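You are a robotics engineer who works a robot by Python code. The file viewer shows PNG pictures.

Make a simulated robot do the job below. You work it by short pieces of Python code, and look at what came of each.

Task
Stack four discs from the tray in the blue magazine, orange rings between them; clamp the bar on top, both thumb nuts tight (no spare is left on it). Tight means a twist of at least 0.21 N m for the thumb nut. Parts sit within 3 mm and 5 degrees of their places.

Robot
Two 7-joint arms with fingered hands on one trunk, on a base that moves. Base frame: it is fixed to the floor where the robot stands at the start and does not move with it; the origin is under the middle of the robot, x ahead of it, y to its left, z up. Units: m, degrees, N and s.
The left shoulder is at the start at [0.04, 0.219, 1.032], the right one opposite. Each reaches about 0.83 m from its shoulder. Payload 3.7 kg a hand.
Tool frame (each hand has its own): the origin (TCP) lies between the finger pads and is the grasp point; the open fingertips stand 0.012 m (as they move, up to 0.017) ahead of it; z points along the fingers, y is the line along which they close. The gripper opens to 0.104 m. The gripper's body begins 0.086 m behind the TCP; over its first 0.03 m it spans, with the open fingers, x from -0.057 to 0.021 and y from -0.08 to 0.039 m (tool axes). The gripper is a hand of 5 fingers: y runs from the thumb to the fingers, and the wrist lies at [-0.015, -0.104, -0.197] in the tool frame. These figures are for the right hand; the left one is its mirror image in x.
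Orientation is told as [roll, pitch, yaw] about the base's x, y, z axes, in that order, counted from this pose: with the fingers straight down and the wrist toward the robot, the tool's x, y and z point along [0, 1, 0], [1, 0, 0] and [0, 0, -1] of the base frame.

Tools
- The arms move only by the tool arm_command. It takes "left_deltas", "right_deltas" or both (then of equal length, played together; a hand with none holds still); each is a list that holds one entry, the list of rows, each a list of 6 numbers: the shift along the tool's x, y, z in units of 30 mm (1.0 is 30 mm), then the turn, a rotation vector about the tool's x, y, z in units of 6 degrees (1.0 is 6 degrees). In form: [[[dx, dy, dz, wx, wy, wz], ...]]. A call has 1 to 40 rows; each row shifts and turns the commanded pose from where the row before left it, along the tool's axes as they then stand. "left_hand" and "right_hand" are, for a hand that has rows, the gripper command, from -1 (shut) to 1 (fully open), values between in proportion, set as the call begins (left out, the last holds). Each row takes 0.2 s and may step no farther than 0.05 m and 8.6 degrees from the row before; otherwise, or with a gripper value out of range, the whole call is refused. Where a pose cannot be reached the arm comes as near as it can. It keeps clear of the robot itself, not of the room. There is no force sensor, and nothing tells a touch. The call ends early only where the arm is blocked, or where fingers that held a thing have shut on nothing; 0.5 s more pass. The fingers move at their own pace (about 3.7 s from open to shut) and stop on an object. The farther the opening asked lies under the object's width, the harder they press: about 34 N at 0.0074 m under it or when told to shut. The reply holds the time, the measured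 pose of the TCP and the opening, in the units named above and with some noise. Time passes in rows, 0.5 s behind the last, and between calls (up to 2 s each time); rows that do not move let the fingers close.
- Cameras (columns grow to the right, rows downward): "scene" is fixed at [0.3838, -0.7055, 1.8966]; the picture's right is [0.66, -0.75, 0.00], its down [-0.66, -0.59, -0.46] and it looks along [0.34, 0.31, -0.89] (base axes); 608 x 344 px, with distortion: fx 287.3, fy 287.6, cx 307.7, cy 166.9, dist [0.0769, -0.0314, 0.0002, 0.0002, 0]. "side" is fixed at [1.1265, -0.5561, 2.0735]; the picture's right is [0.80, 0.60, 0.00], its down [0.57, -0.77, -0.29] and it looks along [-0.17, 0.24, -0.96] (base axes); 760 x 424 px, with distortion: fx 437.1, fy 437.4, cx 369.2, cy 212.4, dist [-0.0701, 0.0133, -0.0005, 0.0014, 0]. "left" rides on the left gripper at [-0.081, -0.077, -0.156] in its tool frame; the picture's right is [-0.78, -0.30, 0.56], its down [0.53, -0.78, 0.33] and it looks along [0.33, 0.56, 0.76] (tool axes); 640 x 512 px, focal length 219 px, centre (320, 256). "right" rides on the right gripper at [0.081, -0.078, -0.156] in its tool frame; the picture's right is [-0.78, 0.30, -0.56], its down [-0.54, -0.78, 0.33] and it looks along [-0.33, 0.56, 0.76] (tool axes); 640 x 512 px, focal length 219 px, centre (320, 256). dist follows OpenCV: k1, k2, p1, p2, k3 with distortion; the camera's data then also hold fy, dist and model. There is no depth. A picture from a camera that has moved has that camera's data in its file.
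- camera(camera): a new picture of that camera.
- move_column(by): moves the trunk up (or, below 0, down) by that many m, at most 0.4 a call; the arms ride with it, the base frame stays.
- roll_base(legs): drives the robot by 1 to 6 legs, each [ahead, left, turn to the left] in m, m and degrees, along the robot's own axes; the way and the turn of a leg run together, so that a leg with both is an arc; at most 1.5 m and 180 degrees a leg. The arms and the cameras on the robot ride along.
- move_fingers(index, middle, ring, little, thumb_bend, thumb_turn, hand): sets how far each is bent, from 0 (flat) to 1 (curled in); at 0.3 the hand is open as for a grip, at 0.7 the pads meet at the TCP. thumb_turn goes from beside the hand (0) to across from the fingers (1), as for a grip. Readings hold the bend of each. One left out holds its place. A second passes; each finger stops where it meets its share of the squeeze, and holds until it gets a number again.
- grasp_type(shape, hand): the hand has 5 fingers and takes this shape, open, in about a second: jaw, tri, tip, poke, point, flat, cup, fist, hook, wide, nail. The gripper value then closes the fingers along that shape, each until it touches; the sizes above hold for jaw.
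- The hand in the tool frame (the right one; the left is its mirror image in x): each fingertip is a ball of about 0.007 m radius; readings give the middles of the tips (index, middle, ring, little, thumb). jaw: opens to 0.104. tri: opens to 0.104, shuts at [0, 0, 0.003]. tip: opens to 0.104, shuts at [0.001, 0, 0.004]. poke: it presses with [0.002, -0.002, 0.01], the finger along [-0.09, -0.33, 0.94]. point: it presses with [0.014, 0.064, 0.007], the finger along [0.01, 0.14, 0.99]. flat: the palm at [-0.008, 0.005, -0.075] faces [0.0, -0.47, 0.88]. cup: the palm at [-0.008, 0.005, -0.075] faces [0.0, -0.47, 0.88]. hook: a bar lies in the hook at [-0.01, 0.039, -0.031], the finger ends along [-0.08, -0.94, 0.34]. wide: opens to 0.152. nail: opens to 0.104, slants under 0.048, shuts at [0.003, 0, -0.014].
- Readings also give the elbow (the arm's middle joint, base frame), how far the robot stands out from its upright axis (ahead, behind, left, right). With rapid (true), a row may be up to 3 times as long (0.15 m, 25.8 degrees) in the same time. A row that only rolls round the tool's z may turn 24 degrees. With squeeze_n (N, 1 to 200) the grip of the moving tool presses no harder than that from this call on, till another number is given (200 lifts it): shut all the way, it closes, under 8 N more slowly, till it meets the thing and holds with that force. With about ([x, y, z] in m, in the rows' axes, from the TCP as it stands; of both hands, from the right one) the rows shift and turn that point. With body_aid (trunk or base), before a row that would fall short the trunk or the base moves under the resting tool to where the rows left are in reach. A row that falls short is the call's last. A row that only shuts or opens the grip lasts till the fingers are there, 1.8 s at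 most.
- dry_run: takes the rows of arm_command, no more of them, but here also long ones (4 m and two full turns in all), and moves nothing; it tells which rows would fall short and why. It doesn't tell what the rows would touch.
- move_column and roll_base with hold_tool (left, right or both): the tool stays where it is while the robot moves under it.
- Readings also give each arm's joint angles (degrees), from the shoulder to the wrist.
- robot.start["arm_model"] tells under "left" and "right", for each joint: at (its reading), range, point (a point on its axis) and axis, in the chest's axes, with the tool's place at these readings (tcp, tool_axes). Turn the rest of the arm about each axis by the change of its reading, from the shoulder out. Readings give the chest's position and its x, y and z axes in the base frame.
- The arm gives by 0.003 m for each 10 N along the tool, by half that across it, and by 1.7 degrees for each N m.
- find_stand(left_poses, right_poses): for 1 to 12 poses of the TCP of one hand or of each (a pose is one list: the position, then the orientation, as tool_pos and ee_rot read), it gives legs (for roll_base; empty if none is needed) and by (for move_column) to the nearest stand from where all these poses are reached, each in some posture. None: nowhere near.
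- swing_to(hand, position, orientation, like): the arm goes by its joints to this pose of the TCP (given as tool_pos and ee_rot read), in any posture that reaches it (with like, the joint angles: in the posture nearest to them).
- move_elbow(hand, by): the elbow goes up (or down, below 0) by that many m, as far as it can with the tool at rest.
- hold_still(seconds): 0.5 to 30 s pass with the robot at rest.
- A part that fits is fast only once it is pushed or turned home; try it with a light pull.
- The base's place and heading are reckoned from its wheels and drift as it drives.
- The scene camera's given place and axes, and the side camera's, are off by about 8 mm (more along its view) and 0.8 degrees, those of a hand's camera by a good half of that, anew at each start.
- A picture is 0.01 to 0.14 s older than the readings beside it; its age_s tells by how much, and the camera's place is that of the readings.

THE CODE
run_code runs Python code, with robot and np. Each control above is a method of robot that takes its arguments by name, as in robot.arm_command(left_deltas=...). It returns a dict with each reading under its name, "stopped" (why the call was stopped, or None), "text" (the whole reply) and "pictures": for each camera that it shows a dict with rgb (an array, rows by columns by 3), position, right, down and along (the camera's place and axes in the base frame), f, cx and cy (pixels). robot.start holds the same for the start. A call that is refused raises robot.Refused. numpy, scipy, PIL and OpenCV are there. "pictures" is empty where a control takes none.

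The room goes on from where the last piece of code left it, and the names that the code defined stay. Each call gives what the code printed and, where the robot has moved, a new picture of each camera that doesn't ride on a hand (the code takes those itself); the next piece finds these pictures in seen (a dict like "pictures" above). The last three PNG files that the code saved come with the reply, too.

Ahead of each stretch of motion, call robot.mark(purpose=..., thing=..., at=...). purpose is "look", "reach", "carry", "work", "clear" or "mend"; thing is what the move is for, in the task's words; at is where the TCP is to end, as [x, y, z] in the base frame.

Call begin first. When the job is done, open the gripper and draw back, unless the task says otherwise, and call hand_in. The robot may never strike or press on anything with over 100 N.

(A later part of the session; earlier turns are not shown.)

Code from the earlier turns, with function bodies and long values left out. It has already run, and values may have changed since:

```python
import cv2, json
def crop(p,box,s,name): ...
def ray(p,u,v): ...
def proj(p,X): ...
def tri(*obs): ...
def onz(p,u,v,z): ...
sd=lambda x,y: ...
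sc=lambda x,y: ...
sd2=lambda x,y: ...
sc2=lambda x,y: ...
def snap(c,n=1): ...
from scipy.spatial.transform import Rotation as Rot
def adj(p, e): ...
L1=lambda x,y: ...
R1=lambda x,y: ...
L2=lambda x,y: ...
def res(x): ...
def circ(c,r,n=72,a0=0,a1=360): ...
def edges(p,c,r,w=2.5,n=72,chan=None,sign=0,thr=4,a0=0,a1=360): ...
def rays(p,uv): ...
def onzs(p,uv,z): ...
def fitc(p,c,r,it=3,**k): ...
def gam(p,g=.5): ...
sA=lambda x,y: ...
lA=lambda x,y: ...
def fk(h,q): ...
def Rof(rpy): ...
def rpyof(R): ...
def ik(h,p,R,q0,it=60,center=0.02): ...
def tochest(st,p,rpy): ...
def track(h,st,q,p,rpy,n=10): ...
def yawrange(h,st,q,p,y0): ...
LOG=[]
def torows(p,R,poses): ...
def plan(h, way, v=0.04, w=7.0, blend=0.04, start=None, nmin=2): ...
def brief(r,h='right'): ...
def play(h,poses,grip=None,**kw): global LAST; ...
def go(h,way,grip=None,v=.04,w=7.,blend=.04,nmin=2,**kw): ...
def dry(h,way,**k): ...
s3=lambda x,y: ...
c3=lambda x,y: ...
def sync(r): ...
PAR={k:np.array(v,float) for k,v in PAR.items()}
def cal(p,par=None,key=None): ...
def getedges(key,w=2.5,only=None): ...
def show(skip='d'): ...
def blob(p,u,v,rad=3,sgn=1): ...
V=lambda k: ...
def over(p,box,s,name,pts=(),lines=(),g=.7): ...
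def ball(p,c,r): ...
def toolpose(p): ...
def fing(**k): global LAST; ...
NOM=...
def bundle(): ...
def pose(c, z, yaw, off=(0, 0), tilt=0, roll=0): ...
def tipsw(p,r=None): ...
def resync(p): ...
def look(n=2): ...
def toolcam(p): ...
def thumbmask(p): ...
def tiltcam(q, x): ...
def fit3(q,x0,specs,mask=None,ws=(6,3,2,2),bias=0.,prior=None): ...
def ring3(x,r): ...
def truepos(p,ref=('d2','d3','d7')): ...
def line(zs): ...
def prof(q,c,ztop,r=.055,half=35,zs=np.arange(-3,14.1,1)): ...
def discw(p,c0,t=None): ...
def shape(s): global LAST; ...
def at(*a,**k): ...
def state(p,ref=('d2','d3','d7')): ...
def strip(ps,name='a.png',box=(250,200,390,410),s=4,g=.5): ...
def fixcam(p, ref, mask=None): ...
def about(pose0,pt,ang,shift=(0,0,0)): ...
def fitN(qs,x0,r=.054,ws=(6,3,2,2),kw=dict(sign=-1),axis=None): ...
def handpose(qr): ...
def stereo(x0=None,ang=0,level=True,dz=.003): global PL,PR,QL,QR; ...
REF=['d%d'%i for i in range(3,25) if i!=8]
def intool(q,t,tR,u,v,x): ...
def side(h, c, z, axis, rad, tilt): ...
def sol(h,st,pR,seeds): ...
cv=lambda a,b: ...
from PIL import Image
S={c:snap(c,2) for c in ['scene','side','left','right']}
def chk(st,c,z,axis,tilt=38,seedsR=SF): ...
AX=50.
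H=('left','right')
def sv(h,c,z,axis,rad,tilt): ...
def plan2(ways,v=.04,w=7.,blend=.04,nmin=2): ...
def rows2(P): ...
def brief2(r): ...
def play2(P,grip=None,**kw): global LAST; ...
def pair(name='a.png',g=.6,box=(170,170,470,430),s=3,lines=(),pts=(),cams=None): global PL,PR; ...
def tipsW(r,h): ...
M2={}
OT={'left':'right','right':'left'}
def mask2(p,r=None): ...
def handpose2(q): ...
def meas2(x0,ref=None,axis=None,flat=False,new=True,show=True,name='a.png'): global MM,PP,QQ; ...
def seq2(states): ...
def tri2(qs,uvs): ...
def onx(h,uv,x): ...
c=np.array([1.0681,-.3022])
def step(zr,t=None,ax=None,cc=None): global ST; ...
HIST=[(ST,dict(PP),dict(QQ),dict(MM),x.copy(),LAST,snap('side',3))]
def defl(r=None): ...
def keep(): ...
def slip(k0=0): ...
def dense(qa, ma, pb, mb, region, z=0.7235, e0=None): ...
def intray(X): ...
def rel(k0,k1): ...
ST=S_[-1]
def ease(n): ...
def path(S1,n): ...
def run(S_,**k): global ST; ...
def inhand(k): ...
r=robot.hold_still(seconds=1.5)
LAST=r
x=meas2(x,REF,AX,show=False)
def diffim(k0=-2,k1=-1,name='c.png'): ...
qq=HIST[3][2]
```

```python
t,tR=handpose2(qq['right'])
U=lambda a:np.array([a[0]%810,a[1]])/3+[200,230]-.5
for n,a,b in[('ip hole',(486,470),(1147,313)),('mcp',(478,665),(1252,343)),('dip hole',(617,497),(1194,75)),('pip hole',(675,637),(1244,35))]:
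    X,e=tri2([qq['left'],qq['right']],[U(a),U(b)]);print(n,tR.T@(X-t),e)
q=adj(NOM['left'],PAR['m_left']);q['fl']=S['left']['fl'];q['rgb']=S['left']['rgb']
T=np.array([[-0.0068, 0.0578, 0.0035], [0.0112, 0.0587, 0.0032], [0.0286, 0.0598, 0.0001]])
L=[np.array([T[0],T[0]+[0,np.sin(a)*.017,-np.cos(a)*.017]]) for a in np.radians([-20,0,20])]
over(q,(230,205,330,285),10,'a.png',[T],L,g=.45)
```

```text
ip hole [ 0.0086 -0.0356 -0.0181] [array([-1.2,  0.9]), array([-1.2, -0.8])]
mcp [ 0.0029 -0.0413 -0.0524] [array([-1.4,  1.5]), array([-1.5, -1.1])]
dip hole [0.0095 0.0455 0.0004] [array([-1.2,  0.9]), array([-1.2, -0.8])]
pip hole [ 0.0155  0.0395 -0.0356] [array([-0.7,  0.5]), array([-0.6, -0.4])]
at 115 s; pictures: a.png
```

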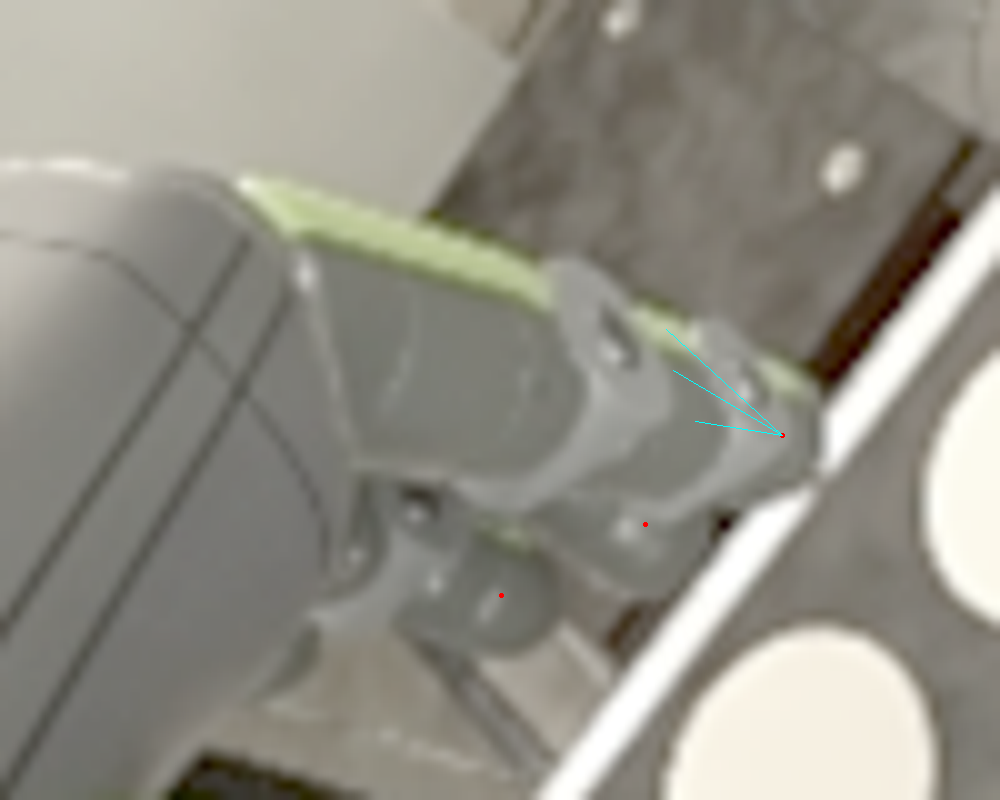

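```python
robot.mark(purpose='mend',thing='disc, laid back and gripped anew on the pads',at=[float(v) for v in sv('right',c,.735,AX,.07,37)[:3]])
S_=[(*c,z,AX,rad,t) for z,rad,t in[(.735,.044,45),(.730,.044,44.5),(.726,.044,44),(.7242,.047,43.5),(.7235,.054,42.5),(.7245,.062,41.5),(.731,.065,40),(.740,.061,38.5),(.7445,.058,37.5)]]
r=run(S_)
x=meas2(np.r_[c,.7243],REF,AX,show=False)
def fing2(**k):
    global LAST
    for h in H:
        r=robot.move_fingers(hand=h,**k);LAST=r;LOG.append(r)
    brief2(r)
    for h in H:print('  ',h,r[h+'_bend'],r[h+'_fingertips'])
    return r
r=fing2(index=.43,middle=.43,ring=.42,little=.42,thumb_bend=.72,thumb_turn=1.)
x=meas2(x,REF,AX)
```

```text
t 116.9 stop None chest z 1.1427 base [0.604, -0.1509, -14.6]
  left [ 1.0941 -0.2714  0.7615] [-0.2, 37.5, 50.0] err [-2.7  2.5  0.7] q [  72.   15.  -92.   71. -105.   78.  -58.] tips [-0.0055  0.0247  0.0048] [0.0105 0.0244 0.0037] w [ 1.1091 -0.2622  0.7427  1.097  -0.2516  0.7437]
  right [ 1.0453 -0.335   0.7641] [-0.2, 37.4, -130.2] err [1.1 0.4 1.2] q [  75.   28.  -99.   93. -104.   74.    4.] tips [0.006  0.024  0.0043] [-0.0102  0.0235  0.0029] w [ 1.0393 -0.3514  0.7461  1.0266 -0.3413  0.7476]
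  give left [ 0.4  0.8 -1.3] [ 0.06 -0.24  0.19] bend [0.56, 0.57, 0.56]
  give right [ 0.2 -0.9  0.6] [-0.02  0.11 -0.38] bend [0.57, 0.57, 0.56]
disc [ 1.0669 -0.3017  0.7258 -0.5214  0.4297] 128 130
  left true-cmd [-0.6  1.4  3.1] rot [-0.2 37.5 49.9] mono-stereo [-0.1 -0.1 -0.2] tip z [0.7451 0.7461] 
     tips r [58.4 58.5 65.8] lat [-9.2  6.8] z rel top [20.  21.  23.2]
  right true-cmd [1.  1.2 0.9] rot [  -0.2   37.1 -130.2] mono-stereo [ 0.1  0.4 -0.5] tip z [0.7459 0.7474] 
     tips r [56.5 56.3 63.8] lat [-10.2   6. ] z rel top [19.5 20.9 22.2]
t 119.2 stop None chest z 1.1427 base [0.604, -0.1509, -14.6]
  left [ 1.0941 -0.2715  0.7615] [-0.2, 37.5, 50.0] err [-2.7  2.4  0.7] q [  72.   15.  -91.   71. -104.   78.  -58.] tips [-0.0059  0.0424  0.0043] [0.0107 0.0421 0.004 ] w [ 1.1186 -0.2515  0.7323  1.1058 -0.2409  0.7327]
  right [ 1.0451 -0.3352  0.7638] [-0.3, 37.3, -130.3] err [0.9 0.2 0.9] q [  75.   28.  -99.   93. -104.   74.    4.] tips [0.0059 0.0429 0.0035] [-0.0106  0.042   0.0042] w [ 1.0289 -0.3634  0.735   1.017  -0.3519  0.7351]
   left [0.43, 0.43, 0.42, 0.43, 0.76, 1.0] [[-0.0059, 0.0424, 0.0043], [0.0107, 0.0421, 0.004], [0.0287, 0.0439, -0.0008], [0.042, 0.0457, -0.014], [-0.0009, -0.0038, 0.0023]]
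   right [0.43, 0.43, 0.42, 0.46, 0.73, 1.0] [[0.0059, 0.0429, 0.0035], [-0.0106, 0.042, 0.0042], [-0.0267, 0.0443, 0.0001], [-0.0422, 0.0424, -0.013], [0.001, -0.0043, 0.0015]]
disc [ 1.067  -0.3016  0.7255 -0.3176  0.4318] 135 136
  left true-cmd [-0.5  1.3  2.7] rot [-0.2 37.5 49.9] mono-stereo [-0.1 -0.1 -0.3] tip z [0.7343 0.7347] 
     tips r [72.7 72.3 80.3] lat [-9.7  6.9] z rel top [ 9.5  9.9 12.6]
  right true-cmd [0.8 0.8 0.9] rot [  -0.2   37.2 -130.2] mono-stereo [-0.1  0.2 -0.2] tip z [0.7351 0.7351] 
     tips r [72.2 70.6 78. ] lat [-10.1   6.4] z rel top [ 9.   9.  10.9]
at 119 s; pictures: scene, side, a.png
```

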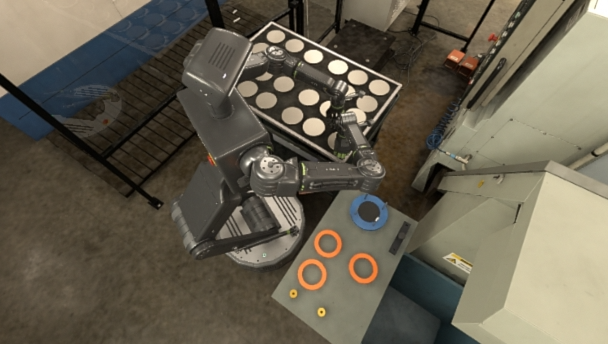

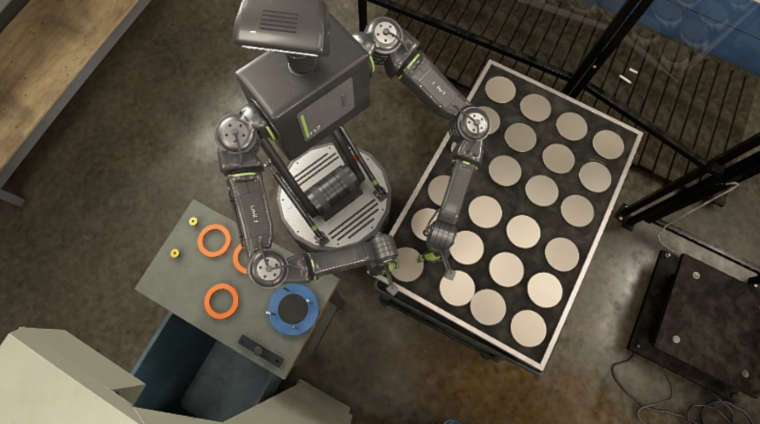

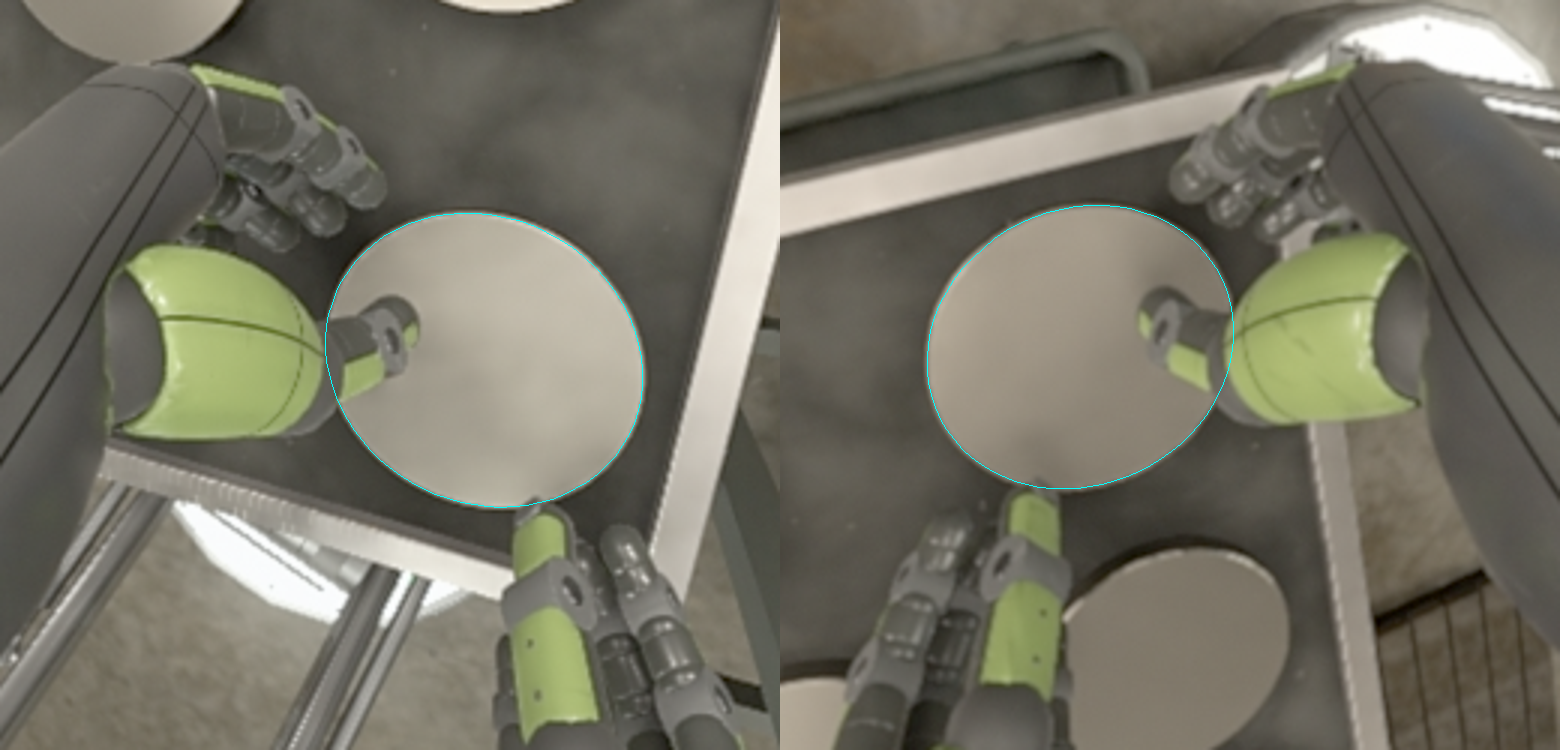

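```python
TIP={'right':np.array([-.0024,.0423,.004]),'left':np.array([.0024,.0423,.004])}
poly=np.array([(0,485),(120,485),(330,329),(392,327),(450,345),(484,392),(478,409),(440,430),(446,456),(484,444),(500,462),(492,488),(460,506),(435,522),(335,524),(305,600),(265,768),(0,768)])/1.5
for h in H:
    m=np.zeros((512,640),np.uint8);pp=poly if h=='left' else np.c_[641-poly[:,0],poly[:,1]-3]
    cv2.fillPoly(m,[pp.round().astype(np.int32)],1);M2[h]=cv2.dilate(m,np.ones((5,5),np.uint8))
c=np.array([1.0665,-.3015])
S_=[(*c,z,AX,rad,t) for z,rad,t in[(.730,.069,37),(.724,.065,36),(.7208,.062,35.2),(.7198,.059,35),(.7197,.055,35.6),(.7203,.050,36.3),(.721,.046,37),(.7213,.044,37.3)]]
d=robot.dry_run(**rows2(seq2(S_+[(*c,.722,AX,.038,38)])))['text'];print(d)
if d.startswith('every'):
    robot.mark(purpose='reach',thing='disc in the tray',at=[float(v) for v in sv('right',c,.721,AX,.059,37)[:3]])
    r=run(S_);x=meas2(x,REF,AX);keep()
```

```text
every row is in reach
left fingertips at the last pose, as now bent (base frame): [[1.096, -0.277, 0.721], [1.083, -0.266, 0.721], [1.073, -0.252, 0.723], [1.069, -0.235, 0.733], [1.07, -0.301, 0.751]]
right fingertips at the last pose, as now bent (base frame): [[1.049, -0.336, 0.723], [1.036, -0.326, 0.723], [1.021, -0.318, 0.724], [1.005, -0.314, 0.736], [1.068, -0.306, 0.753]]
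t 121.5 stop None chest z 1.1425 base [0.604, -0.1509, -14.6]
  left [ 1.0845 -0.2839  0.7496] [0.3, 35.4, 50.6] err [ 7.4 10.8  1.6] q [  71.   12.  -93.   70. -107.   79.  -54.] tips [-0.0064  0.0429  0.0039] [0.0115 0.0426 0.0037] w [ 1.1102 -0.2627  0.7215  1.0963 -0.2514  0.722 ]
  right [ 1.0522 -0.3232  0.7485] [-0.3, 34.8, -130.5] err [ -8.4 -10.1  -1.6] q [  74.   22. -100.   87. -104.   76.    4.] tips [0.0059 0.0429 0.0035] [-0.0095  0.0436  0.004 ] w [ 1.0351 -0.3523  0.7211  1.0232 -0.3425  0.7204]
  give left [14.2 -0.4 -0.4] [ 0.47 -2.09  0.64] bend [0.42, 0.43, 0.42]
  give right [-12.1  -1.7  -1.9] [ 0.05  2.72 -0.61] bend [0.43, 0.43, 0.42]
disc [ 1.0677 -0.3015  0.7251 -0.6724  0.7362] 119 119
  left true-cmd [ 8.9 10.9  3.8] rot [ 0.2 35.4 50.5] mono-stereo [-0.  -0.1 -0.1] tip z [0.7237 0.7241] 
     tips r [58.7 58.5 66.8] lat [-8.6  9.3] z rel top [-0.4 -0.   3. ]
  right true-cmd [-6.9 -9.3 -1.7] rot [  -0.2   34.7 -130.5] mono-stereo [-0.1  0.1 -0.2] tip z [0.7211 0.7203] 
     tips r [58.9 58.9 65.9] lat [-8.3  7.1] z rel top [-5.  -5.8 -3.1]
at 122 s; pictures: scene, side, a.png
```

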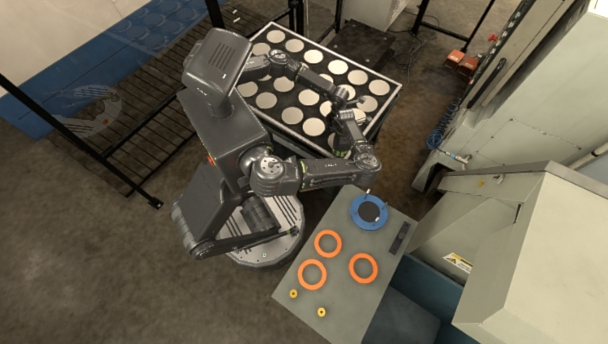

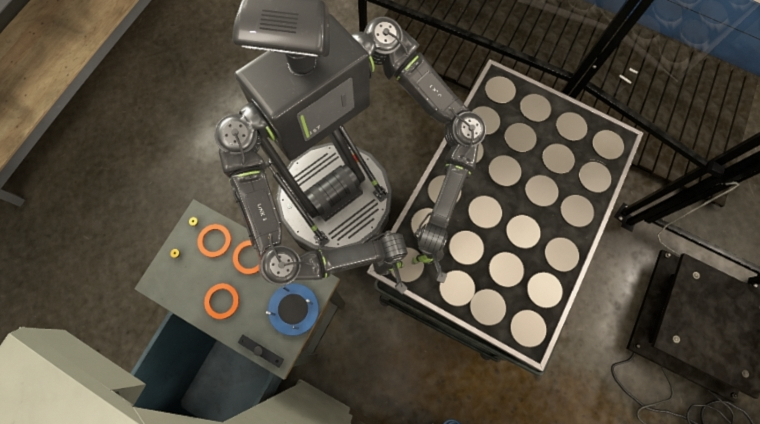

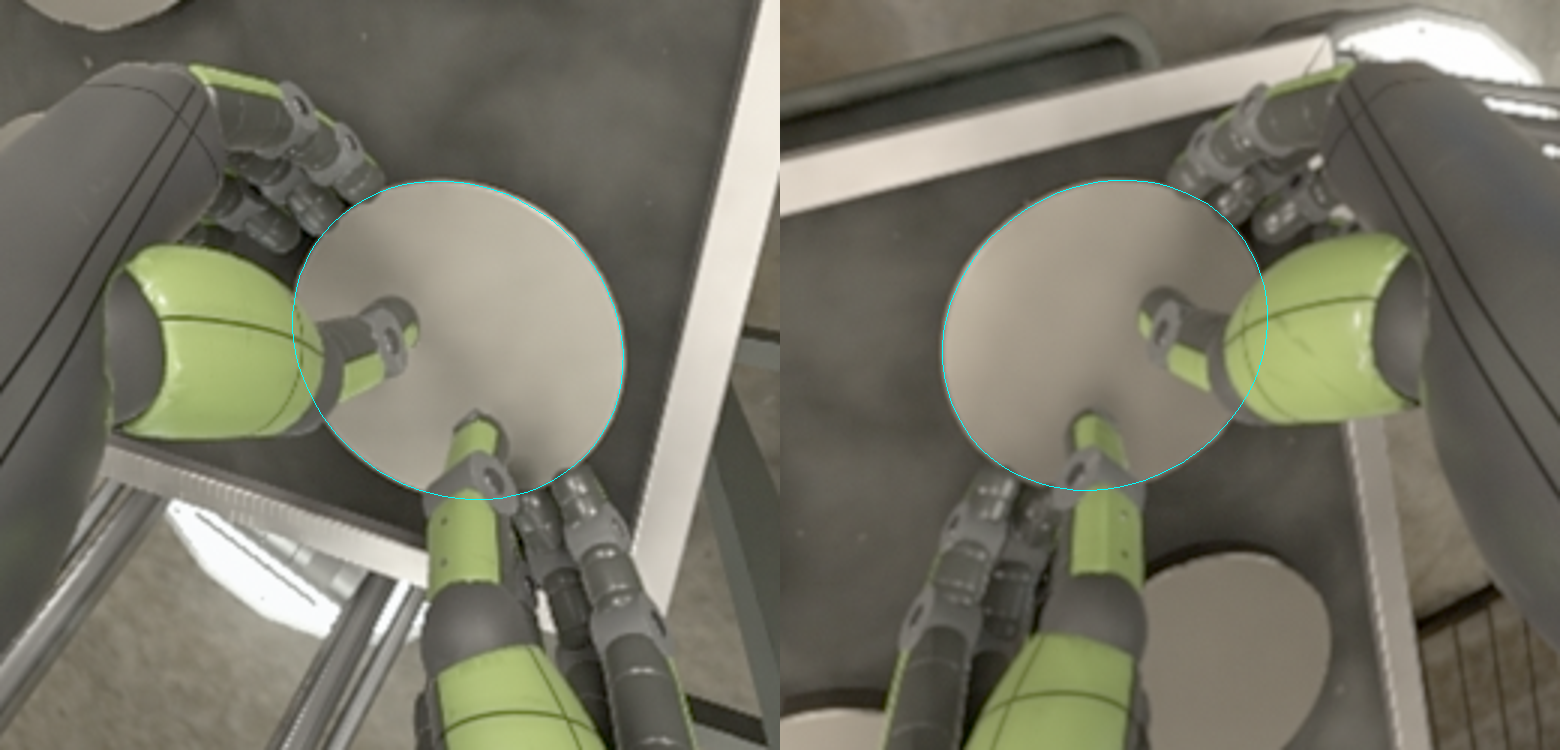

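```python
robot.mark(purpose='carry',thing='first disc',at=[float(v) for v in sv('right',PAR['mag'],.743,9,.059,37)[:3]])
S_=[(*c,z,AX,rad,t) for z,rad,t in[(.7215,.0425,37.6),(.7225,.0412,38.2),(.725,.041,39),(.729,.041,39.7),(.733,.041,40),(.735,.041,40)]]
r=run(S_);x=meas2(np.r_[x[:2],.735],REF,AX,show=False);keep()
for k in(-2,-1):inhand(k)
r=robot.hold_still(seconds=2);LAST=r;LOG.append(r);brief2(r);defl()
x=meas2(x,REF,AX,show=False);keep();inhand(-1);diffim()
```

```text
t 123.4 stop None chest z 1.1429 base [0.604, -0.1509, -14.6]
  left [ 1.0851 -0.2816  0.7616] [0.5, 37.7, 51.3] err [ 9.1 14.3 -1.6] q [  72.   13.  -91.   71. -105.   79.  -55.] tips [-0.0095  0.0431  0.0037] [0.0086 0.0457 0.0032] w [ 1.1124 -0.2627  0.7323  1.0998 -0.2495  0.7312]
  right [ 1.0553 -0.3218  0.7605] [0.0, 37.5, -130.2] err [-6.4 -9.9 -4.8] q [  75.   25.  -99.   90. -105.   75.    5.] tips [0.0012 0.0412 0.0039] [-0.0151  0.0436  0.0026] w [ 1.0367 -0.3457  0.7323  1.0225 -0.3373  0.7319]
  give left [16.2  0.6 -2.9] [ 0.61 -2.58  0.98] bend [0.42, 0.41, 0.42]
  give right [-13.5  -1.8  -4.5] [-0.29  2.58 -0.62] bend [0.43, 0.43, 0.42]
disc [ 1.0681 -0.3001  0.7334 -5.1336 -2.7813] 98 114
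  left true-cmd [ 9.6 13.1  0.8] rot [ 0.6 37.6 51.2] mono-stereo [ 0.2 -0.2  0.2] tip z [0.7346 0.7335] 
     tips r [57.5 58.9 64.7] lat [-11.2   6.9] z rel top [2.3 3.  9.3]
  right true-cmd [-7.8 -9.8 -4.5] rot [  -0.3   37.3 -130.2] mono-stereo [-0.3  0.5 -0.7] tip z [0.7327 0.7324] 
     tips r [56.2 60.1 64.8] lat [-3.9 12.4] z rel top [-3.1 -2.1 -0. ]
  in left [ 2.6 -5.2 36.4] 0.0 [0.0287, 0.0439, -0.0008] [-0.0009, -0.0038, 0.0023]
  in right [-2.8 -7.3 33.4] -0.0 [-0.0267, 0.0443, 0.0001] [0.001, -0.0043, 0.0015]
  in left [ 2.4 -0.7 39.1] 5.8 [0.0287, 0.0439, -0.0008] [-0.0009, -0.0038, 0.0023]
  in right [-2.8 -3.9 37.4] -5.6 [-0.0277, 0.0439, 0.0013] [0.001, -0.0043, 0.0015]
t 126.6 stop None chest z 1.1425 base [0.604, -0.1509, -14.6]
  left [ 1.0749 -0.2939  0.7651] [0.1, 39.8, 50.4] err [-1.1  2.   1.9] q [  71.   13.  -91.   72. -104.   78.  -55.] tips [-0.0066  0.0426  0.0036] [0.0107 0.0309 0.0031] w [ 1.0994 -0.2747  0.7351  1.0805 -0.2703  0.743 ]
  right [ 1.0615 -0.3117  0.7649] [-0.1, 40.0, -130.0] err [-0.2  0.2 -0.4] q [  75.   24.  -98.   90. -105.   73.    4.] tips [0.006  0.0423 0.0042] [-0.0107  0.0415  0.0036] w [ 1.047  -0.3383  0.7345  1.0343 -0.3274  0.7355]
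  give left [0.5 0.4 0. ] [ 0.37 -0.29  0.27] bend [0.43, 0.52, 0.42]
  give right [-0.2 -0.7 -0.1] [-0.11 -0.03 -0.17] bend [0.43, 0.43, 0.42]
disc [ 1.0651 -0.3054  0.727   1.0884  4.6555] 97 99
  left true-cmd [0.2 1.5 3.3] rot [ 0.2 39.9 50.3] mono-stereo [-0.5 -0.5 -2.5] tip z [0.7364 0.7443] 
     tips r [46.1 38.1 56.8] lat [-7.  10.7] z rel top [11.7 18.  11.8]
  right true-cmd [-0.3  0.6  0.2] rot [  -0.1   39.8 -130. ] mono-stereo [-0.2 -0.   0.7] tip z [0.7351 0.7361] 
     tips r [37.6 38.2 48.6] lat [-6.4 10.4] z rel top [7.3 7.  6.6]
  in left [ 1.4 13.4 40.3] -4.1 [0.0287, 0.0439, -0.0008] [-0.0007, -0.0031, 0.002]
  in right [-0.9 19.4 34. ] 4.2 [-0.0268, 0.0439, 0.0004] [0.0012, -0.0029, 0.0011]
at 127 s; pictures: scene, side, b.png, c.png
```

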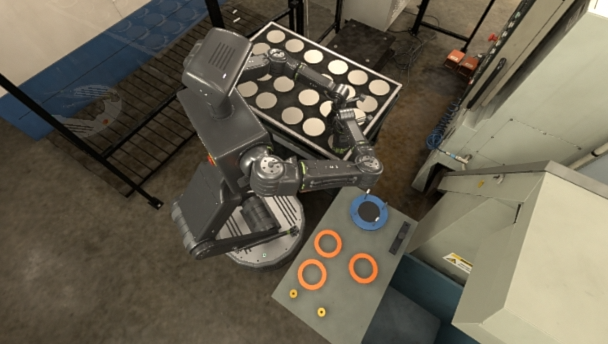

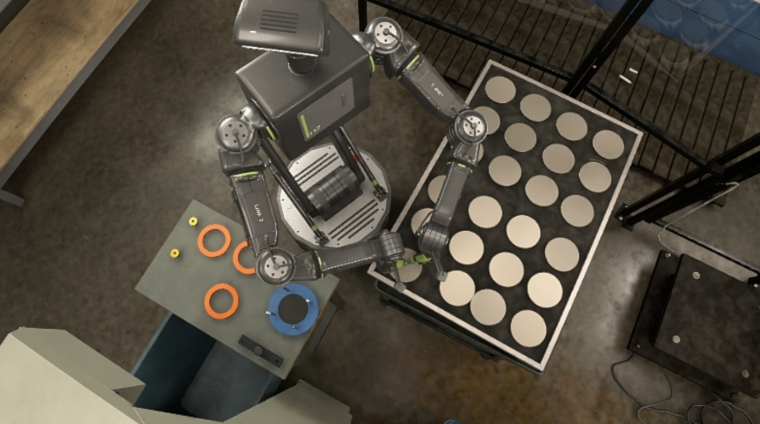

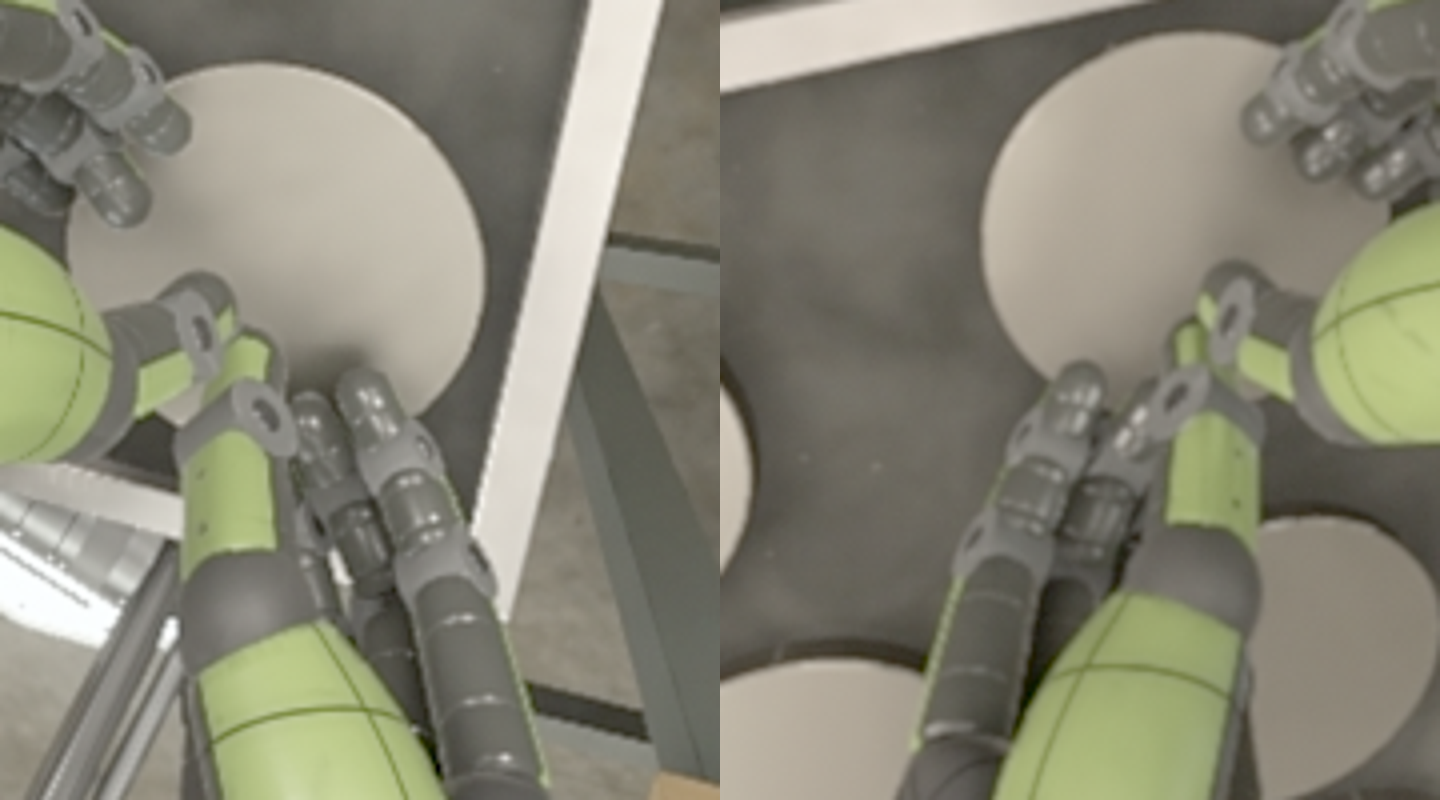

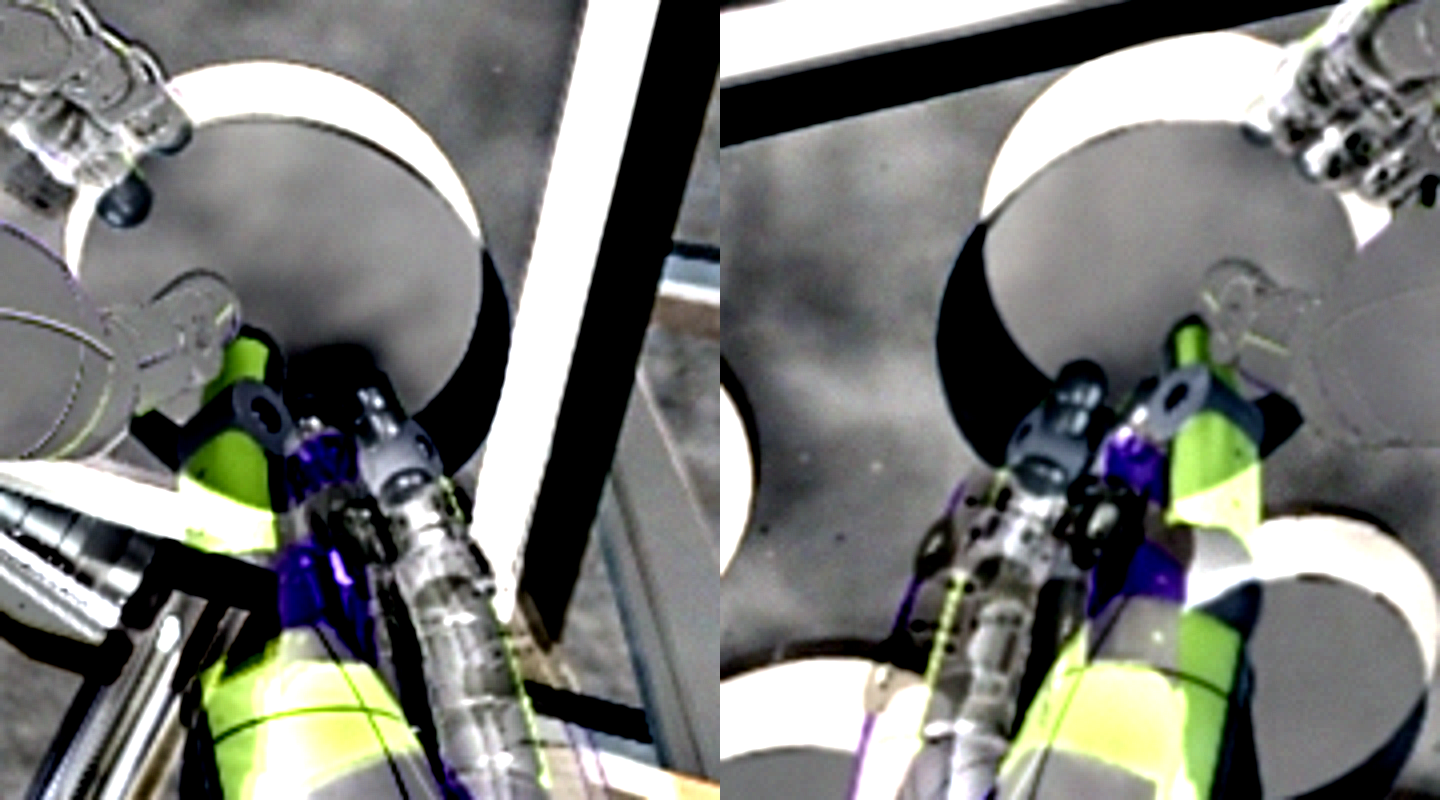

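```python
def zoomtips(ks,name,s=12,w=18):
    rows=[]
    for k in ks:
        _,pp,qq,mm,xx,r,_=HIST[k];ims=[]
        for h in H:
            for o in (h,OT[h]):
                t,tR=handpose2(qq[o]);T=t+np.array(r[o+'_fingertips'])[:2]@tR.T;u,v=np.ravel(proj(qq[h],T.mean(0))).round().astype(int)
                over(qq[h],(u-w,v-w,u+w,v+w),s,name,[T],[],g=.5);ims.append(np.array(Image.open(name)))
        rows.append(np.hstack(ims))
    Image.fromarray(np.vstack(rows)).save(name)
print([(k,a[5]['time']) for k,a in enumerate(HIST)])
zoomtips([0,3],'a.png');zoomtips([4,6],'b.png')
pair('c.png',cams=[QQ[h] for h in H],box=(190,170,450,450),s=3,lines=[ring3(np.r_[x[:2],.7243,0,0],.054)])
```

```text
[(0, 106.8), (1, 108.3), (2, 109.3), (3, 110.4), (4, 112.9), (5, 114.4), (6, 121.5), (7, 123.4), (8, 126.6)]
at 127 s; pictures: a.png, b.png, c.png
```

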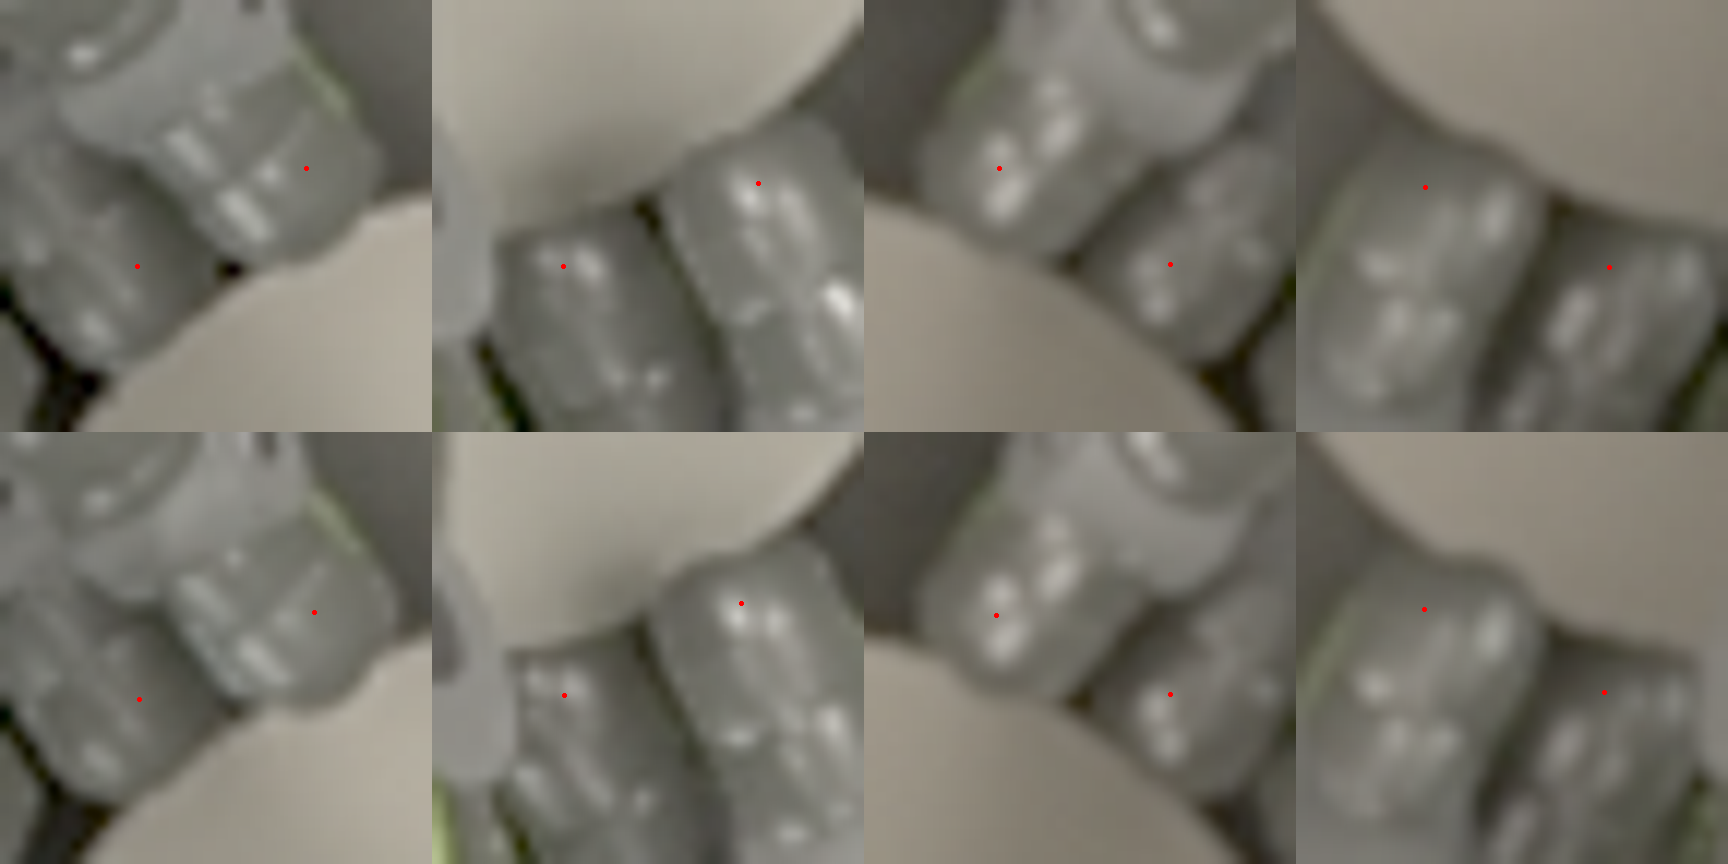

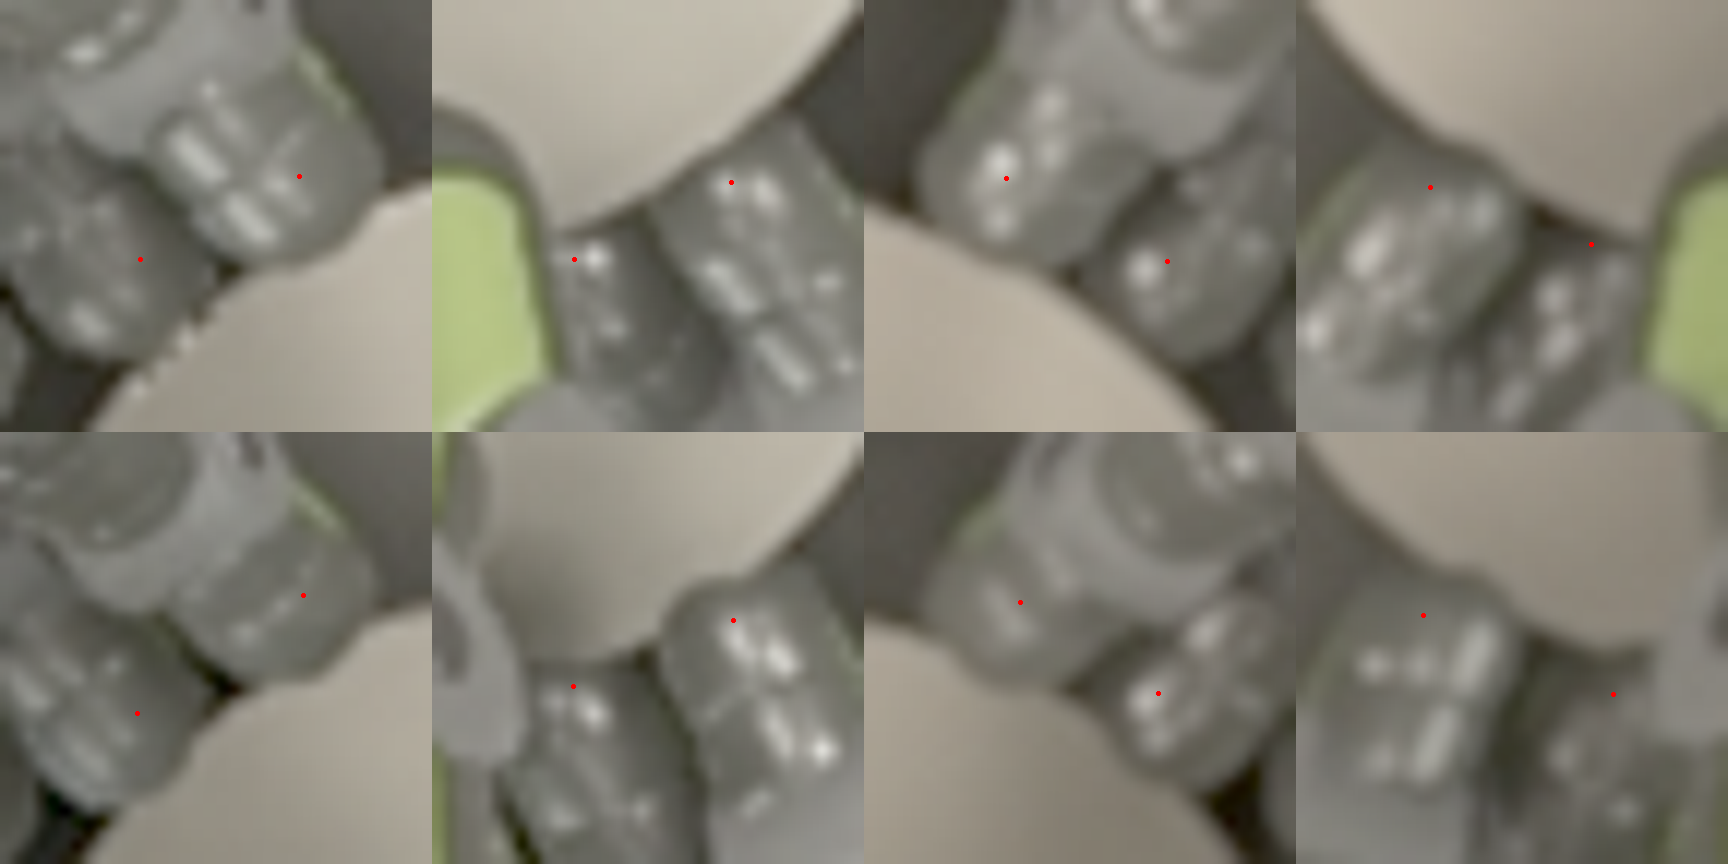

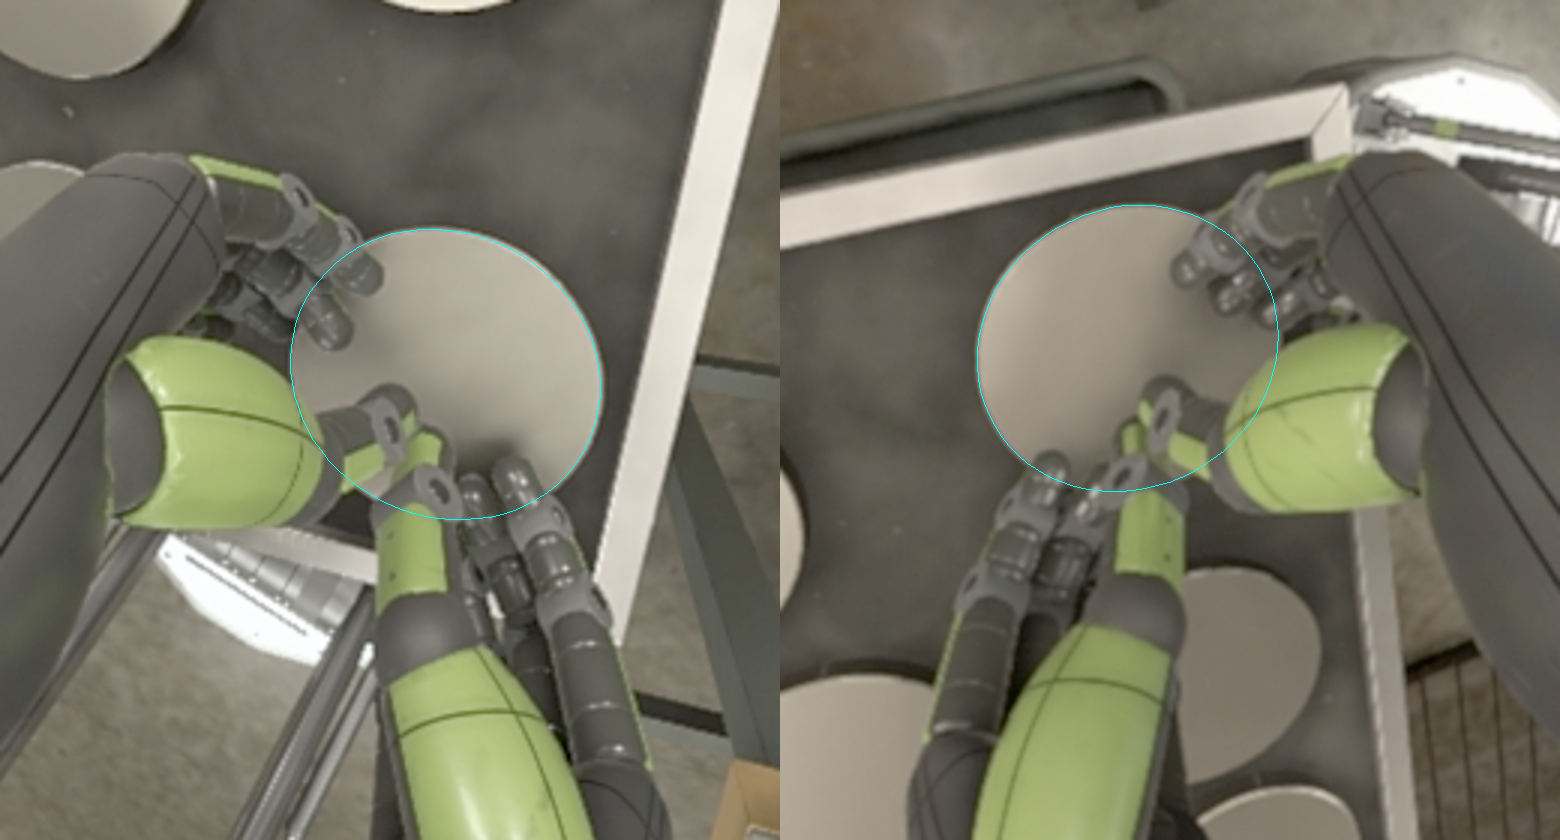

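```python
c=np.array([1.0645,-.3050]);AX=52.
TIP={'right':np.array([-.0024,.0245,.004]),'left':np.array([.0024,.0245,.004])}
robot.mark(purpose='mend',thing='first disc, gripped anew after it slipped',at=[float(v) for v in sv('right',c,.721,AX,.059,34)[:3]])
P=plan2({h:[sv(h,c,.748,AX,.058,35)] for h in H},v=.015,nmin=3);r=play2(P);ST=(*c,.748,AX,.058,35)
r=fing2(index=.565,middle=.565,ring=.54,little=.54,thumb_bend=.62,thumb_turn=1.)
poly=np.array([(0,485),(120,485),(330,329),(392,330),(454,361),(493,411),(484,435),(444,457),(450,474),(488,464),(508,483),(497,512),(462,535),(410,548),(335,533),(305,600),(265,768),(0,768)])/1.5
for h in H:
    m=np.zeros((512,640),np.uint8);pp=poly if h=='left' else np.c_[641-poly[:,0],poly[:,1]-3]
    cv2.fillPoly(m,[pp.round().astype(np.int32)],1);M2[h]=cv2.dilate(m,np.ones((5,5),np.uint8))
x=meas2(np.r_[c,.7243],REF,AX)
```

```text
t 127.9 stop None chest z 1.1425 base [0.604, -0.1509, -14.6]
  left [ 1.0899 -0.2748  0.7646] [0.0, 35.1, 52.0] err [-1.8  1.4  1.4] q [  73.   14.  -92.   72. -106.   80.  -53.] tips [-0.0066  0.0426  0.0036] [0.0107 0.0309 0.0031] w [ 1.1153 -0.253   0.7372  1.0959 -0.2497  0.7443]
  right [ 1.0415 -0.3393  0.7664] [0.1, 35.2, -128.0] err [-0.6 -0.8  1.1] q [  76.   27. -100.   93. -104.   77.    2.] tips [0.006  0.0423 0.0042] [-0.0107  0.0415  0.0036] w [ 1.0264 -0.3683  0.7386  1.0135 -0.3578  0.7395]
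t 130.1 stop None chest z 1.1425 base [0.604, -0.1509, -14.6]
  left [ 1.0896 -0.2749  0.7645] [0.1, 35.2, 51.9] err [-2.1  1.3  1.3] q [  73.   14.  -92.   72. -106.   80.  -53.] tips [-0.0056  0.0257  0.0039] [0.0105 0.0248 0.0038] w [ 1.1056 -0.2636  0.7465  1.0925 -0.2542  0.7471]
  right [ 1.0416 -0.3391  0.7663] [0.1, 35.2, -128.0] err [-0.5 -0.6  1. ] q [  76.   27. -100.   93. -104.   77.    2.] tips [0.0053 0.0247 0.004 ] [-0.0108  0.0247  0.0041] w [ 1.0348 -0.3565  0.7488  1.0221 -0.3465  0.7487]
   left [0.56, 0.56, 0.54, 0.54, 0.62, 1.0] [[-0.0056, 0.0257, 0.0039], [0.0105, 0.0248, 0.0038], [0.0286, 0.0276, -0.0006], [0.0425, 0.0299, -0.0118], [0.0009, -0.0179, 0.0027]]
   right [0.56, 0.56, 0.54, 0.45, 0.62, 1.0] [[0.0053, 0.0247, 0.004], [-0.0108, 0.0247, 0.0041], [-0.0263, 0.0281, 0.0011], [-0.0446, 0.0425, -0.0128], [0.0004, -0.0183, 0.0032]]
disc [ 1.0652 -0.3053  0.7247 -0.1954  0.6776] 135 143
  left true-cmd [-0.3  0.9  2.6] rot [ 0.2 35.2 51.9] mono-stereo [ 0.1 -0.3 -0.5] tip z [0.7478 0.7485] 
     tips r [58.8 58.3 68. ] lat [-7.5  8.6] z rel top [23.8 24.3 26.2]
  right true-cmd [-0.1  1.2  0.6] rot [   0.1   35.1 -128. ] mono-stereo [-0.4  0.1  0.1] tip z [0.7484 0.7483] 
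     tips r [57.9 58.2 66.8] lat [-6.5  9.6] z rel top [23.2 23.  23.3]
at 130 s; pictures: scene, side, a.png
```

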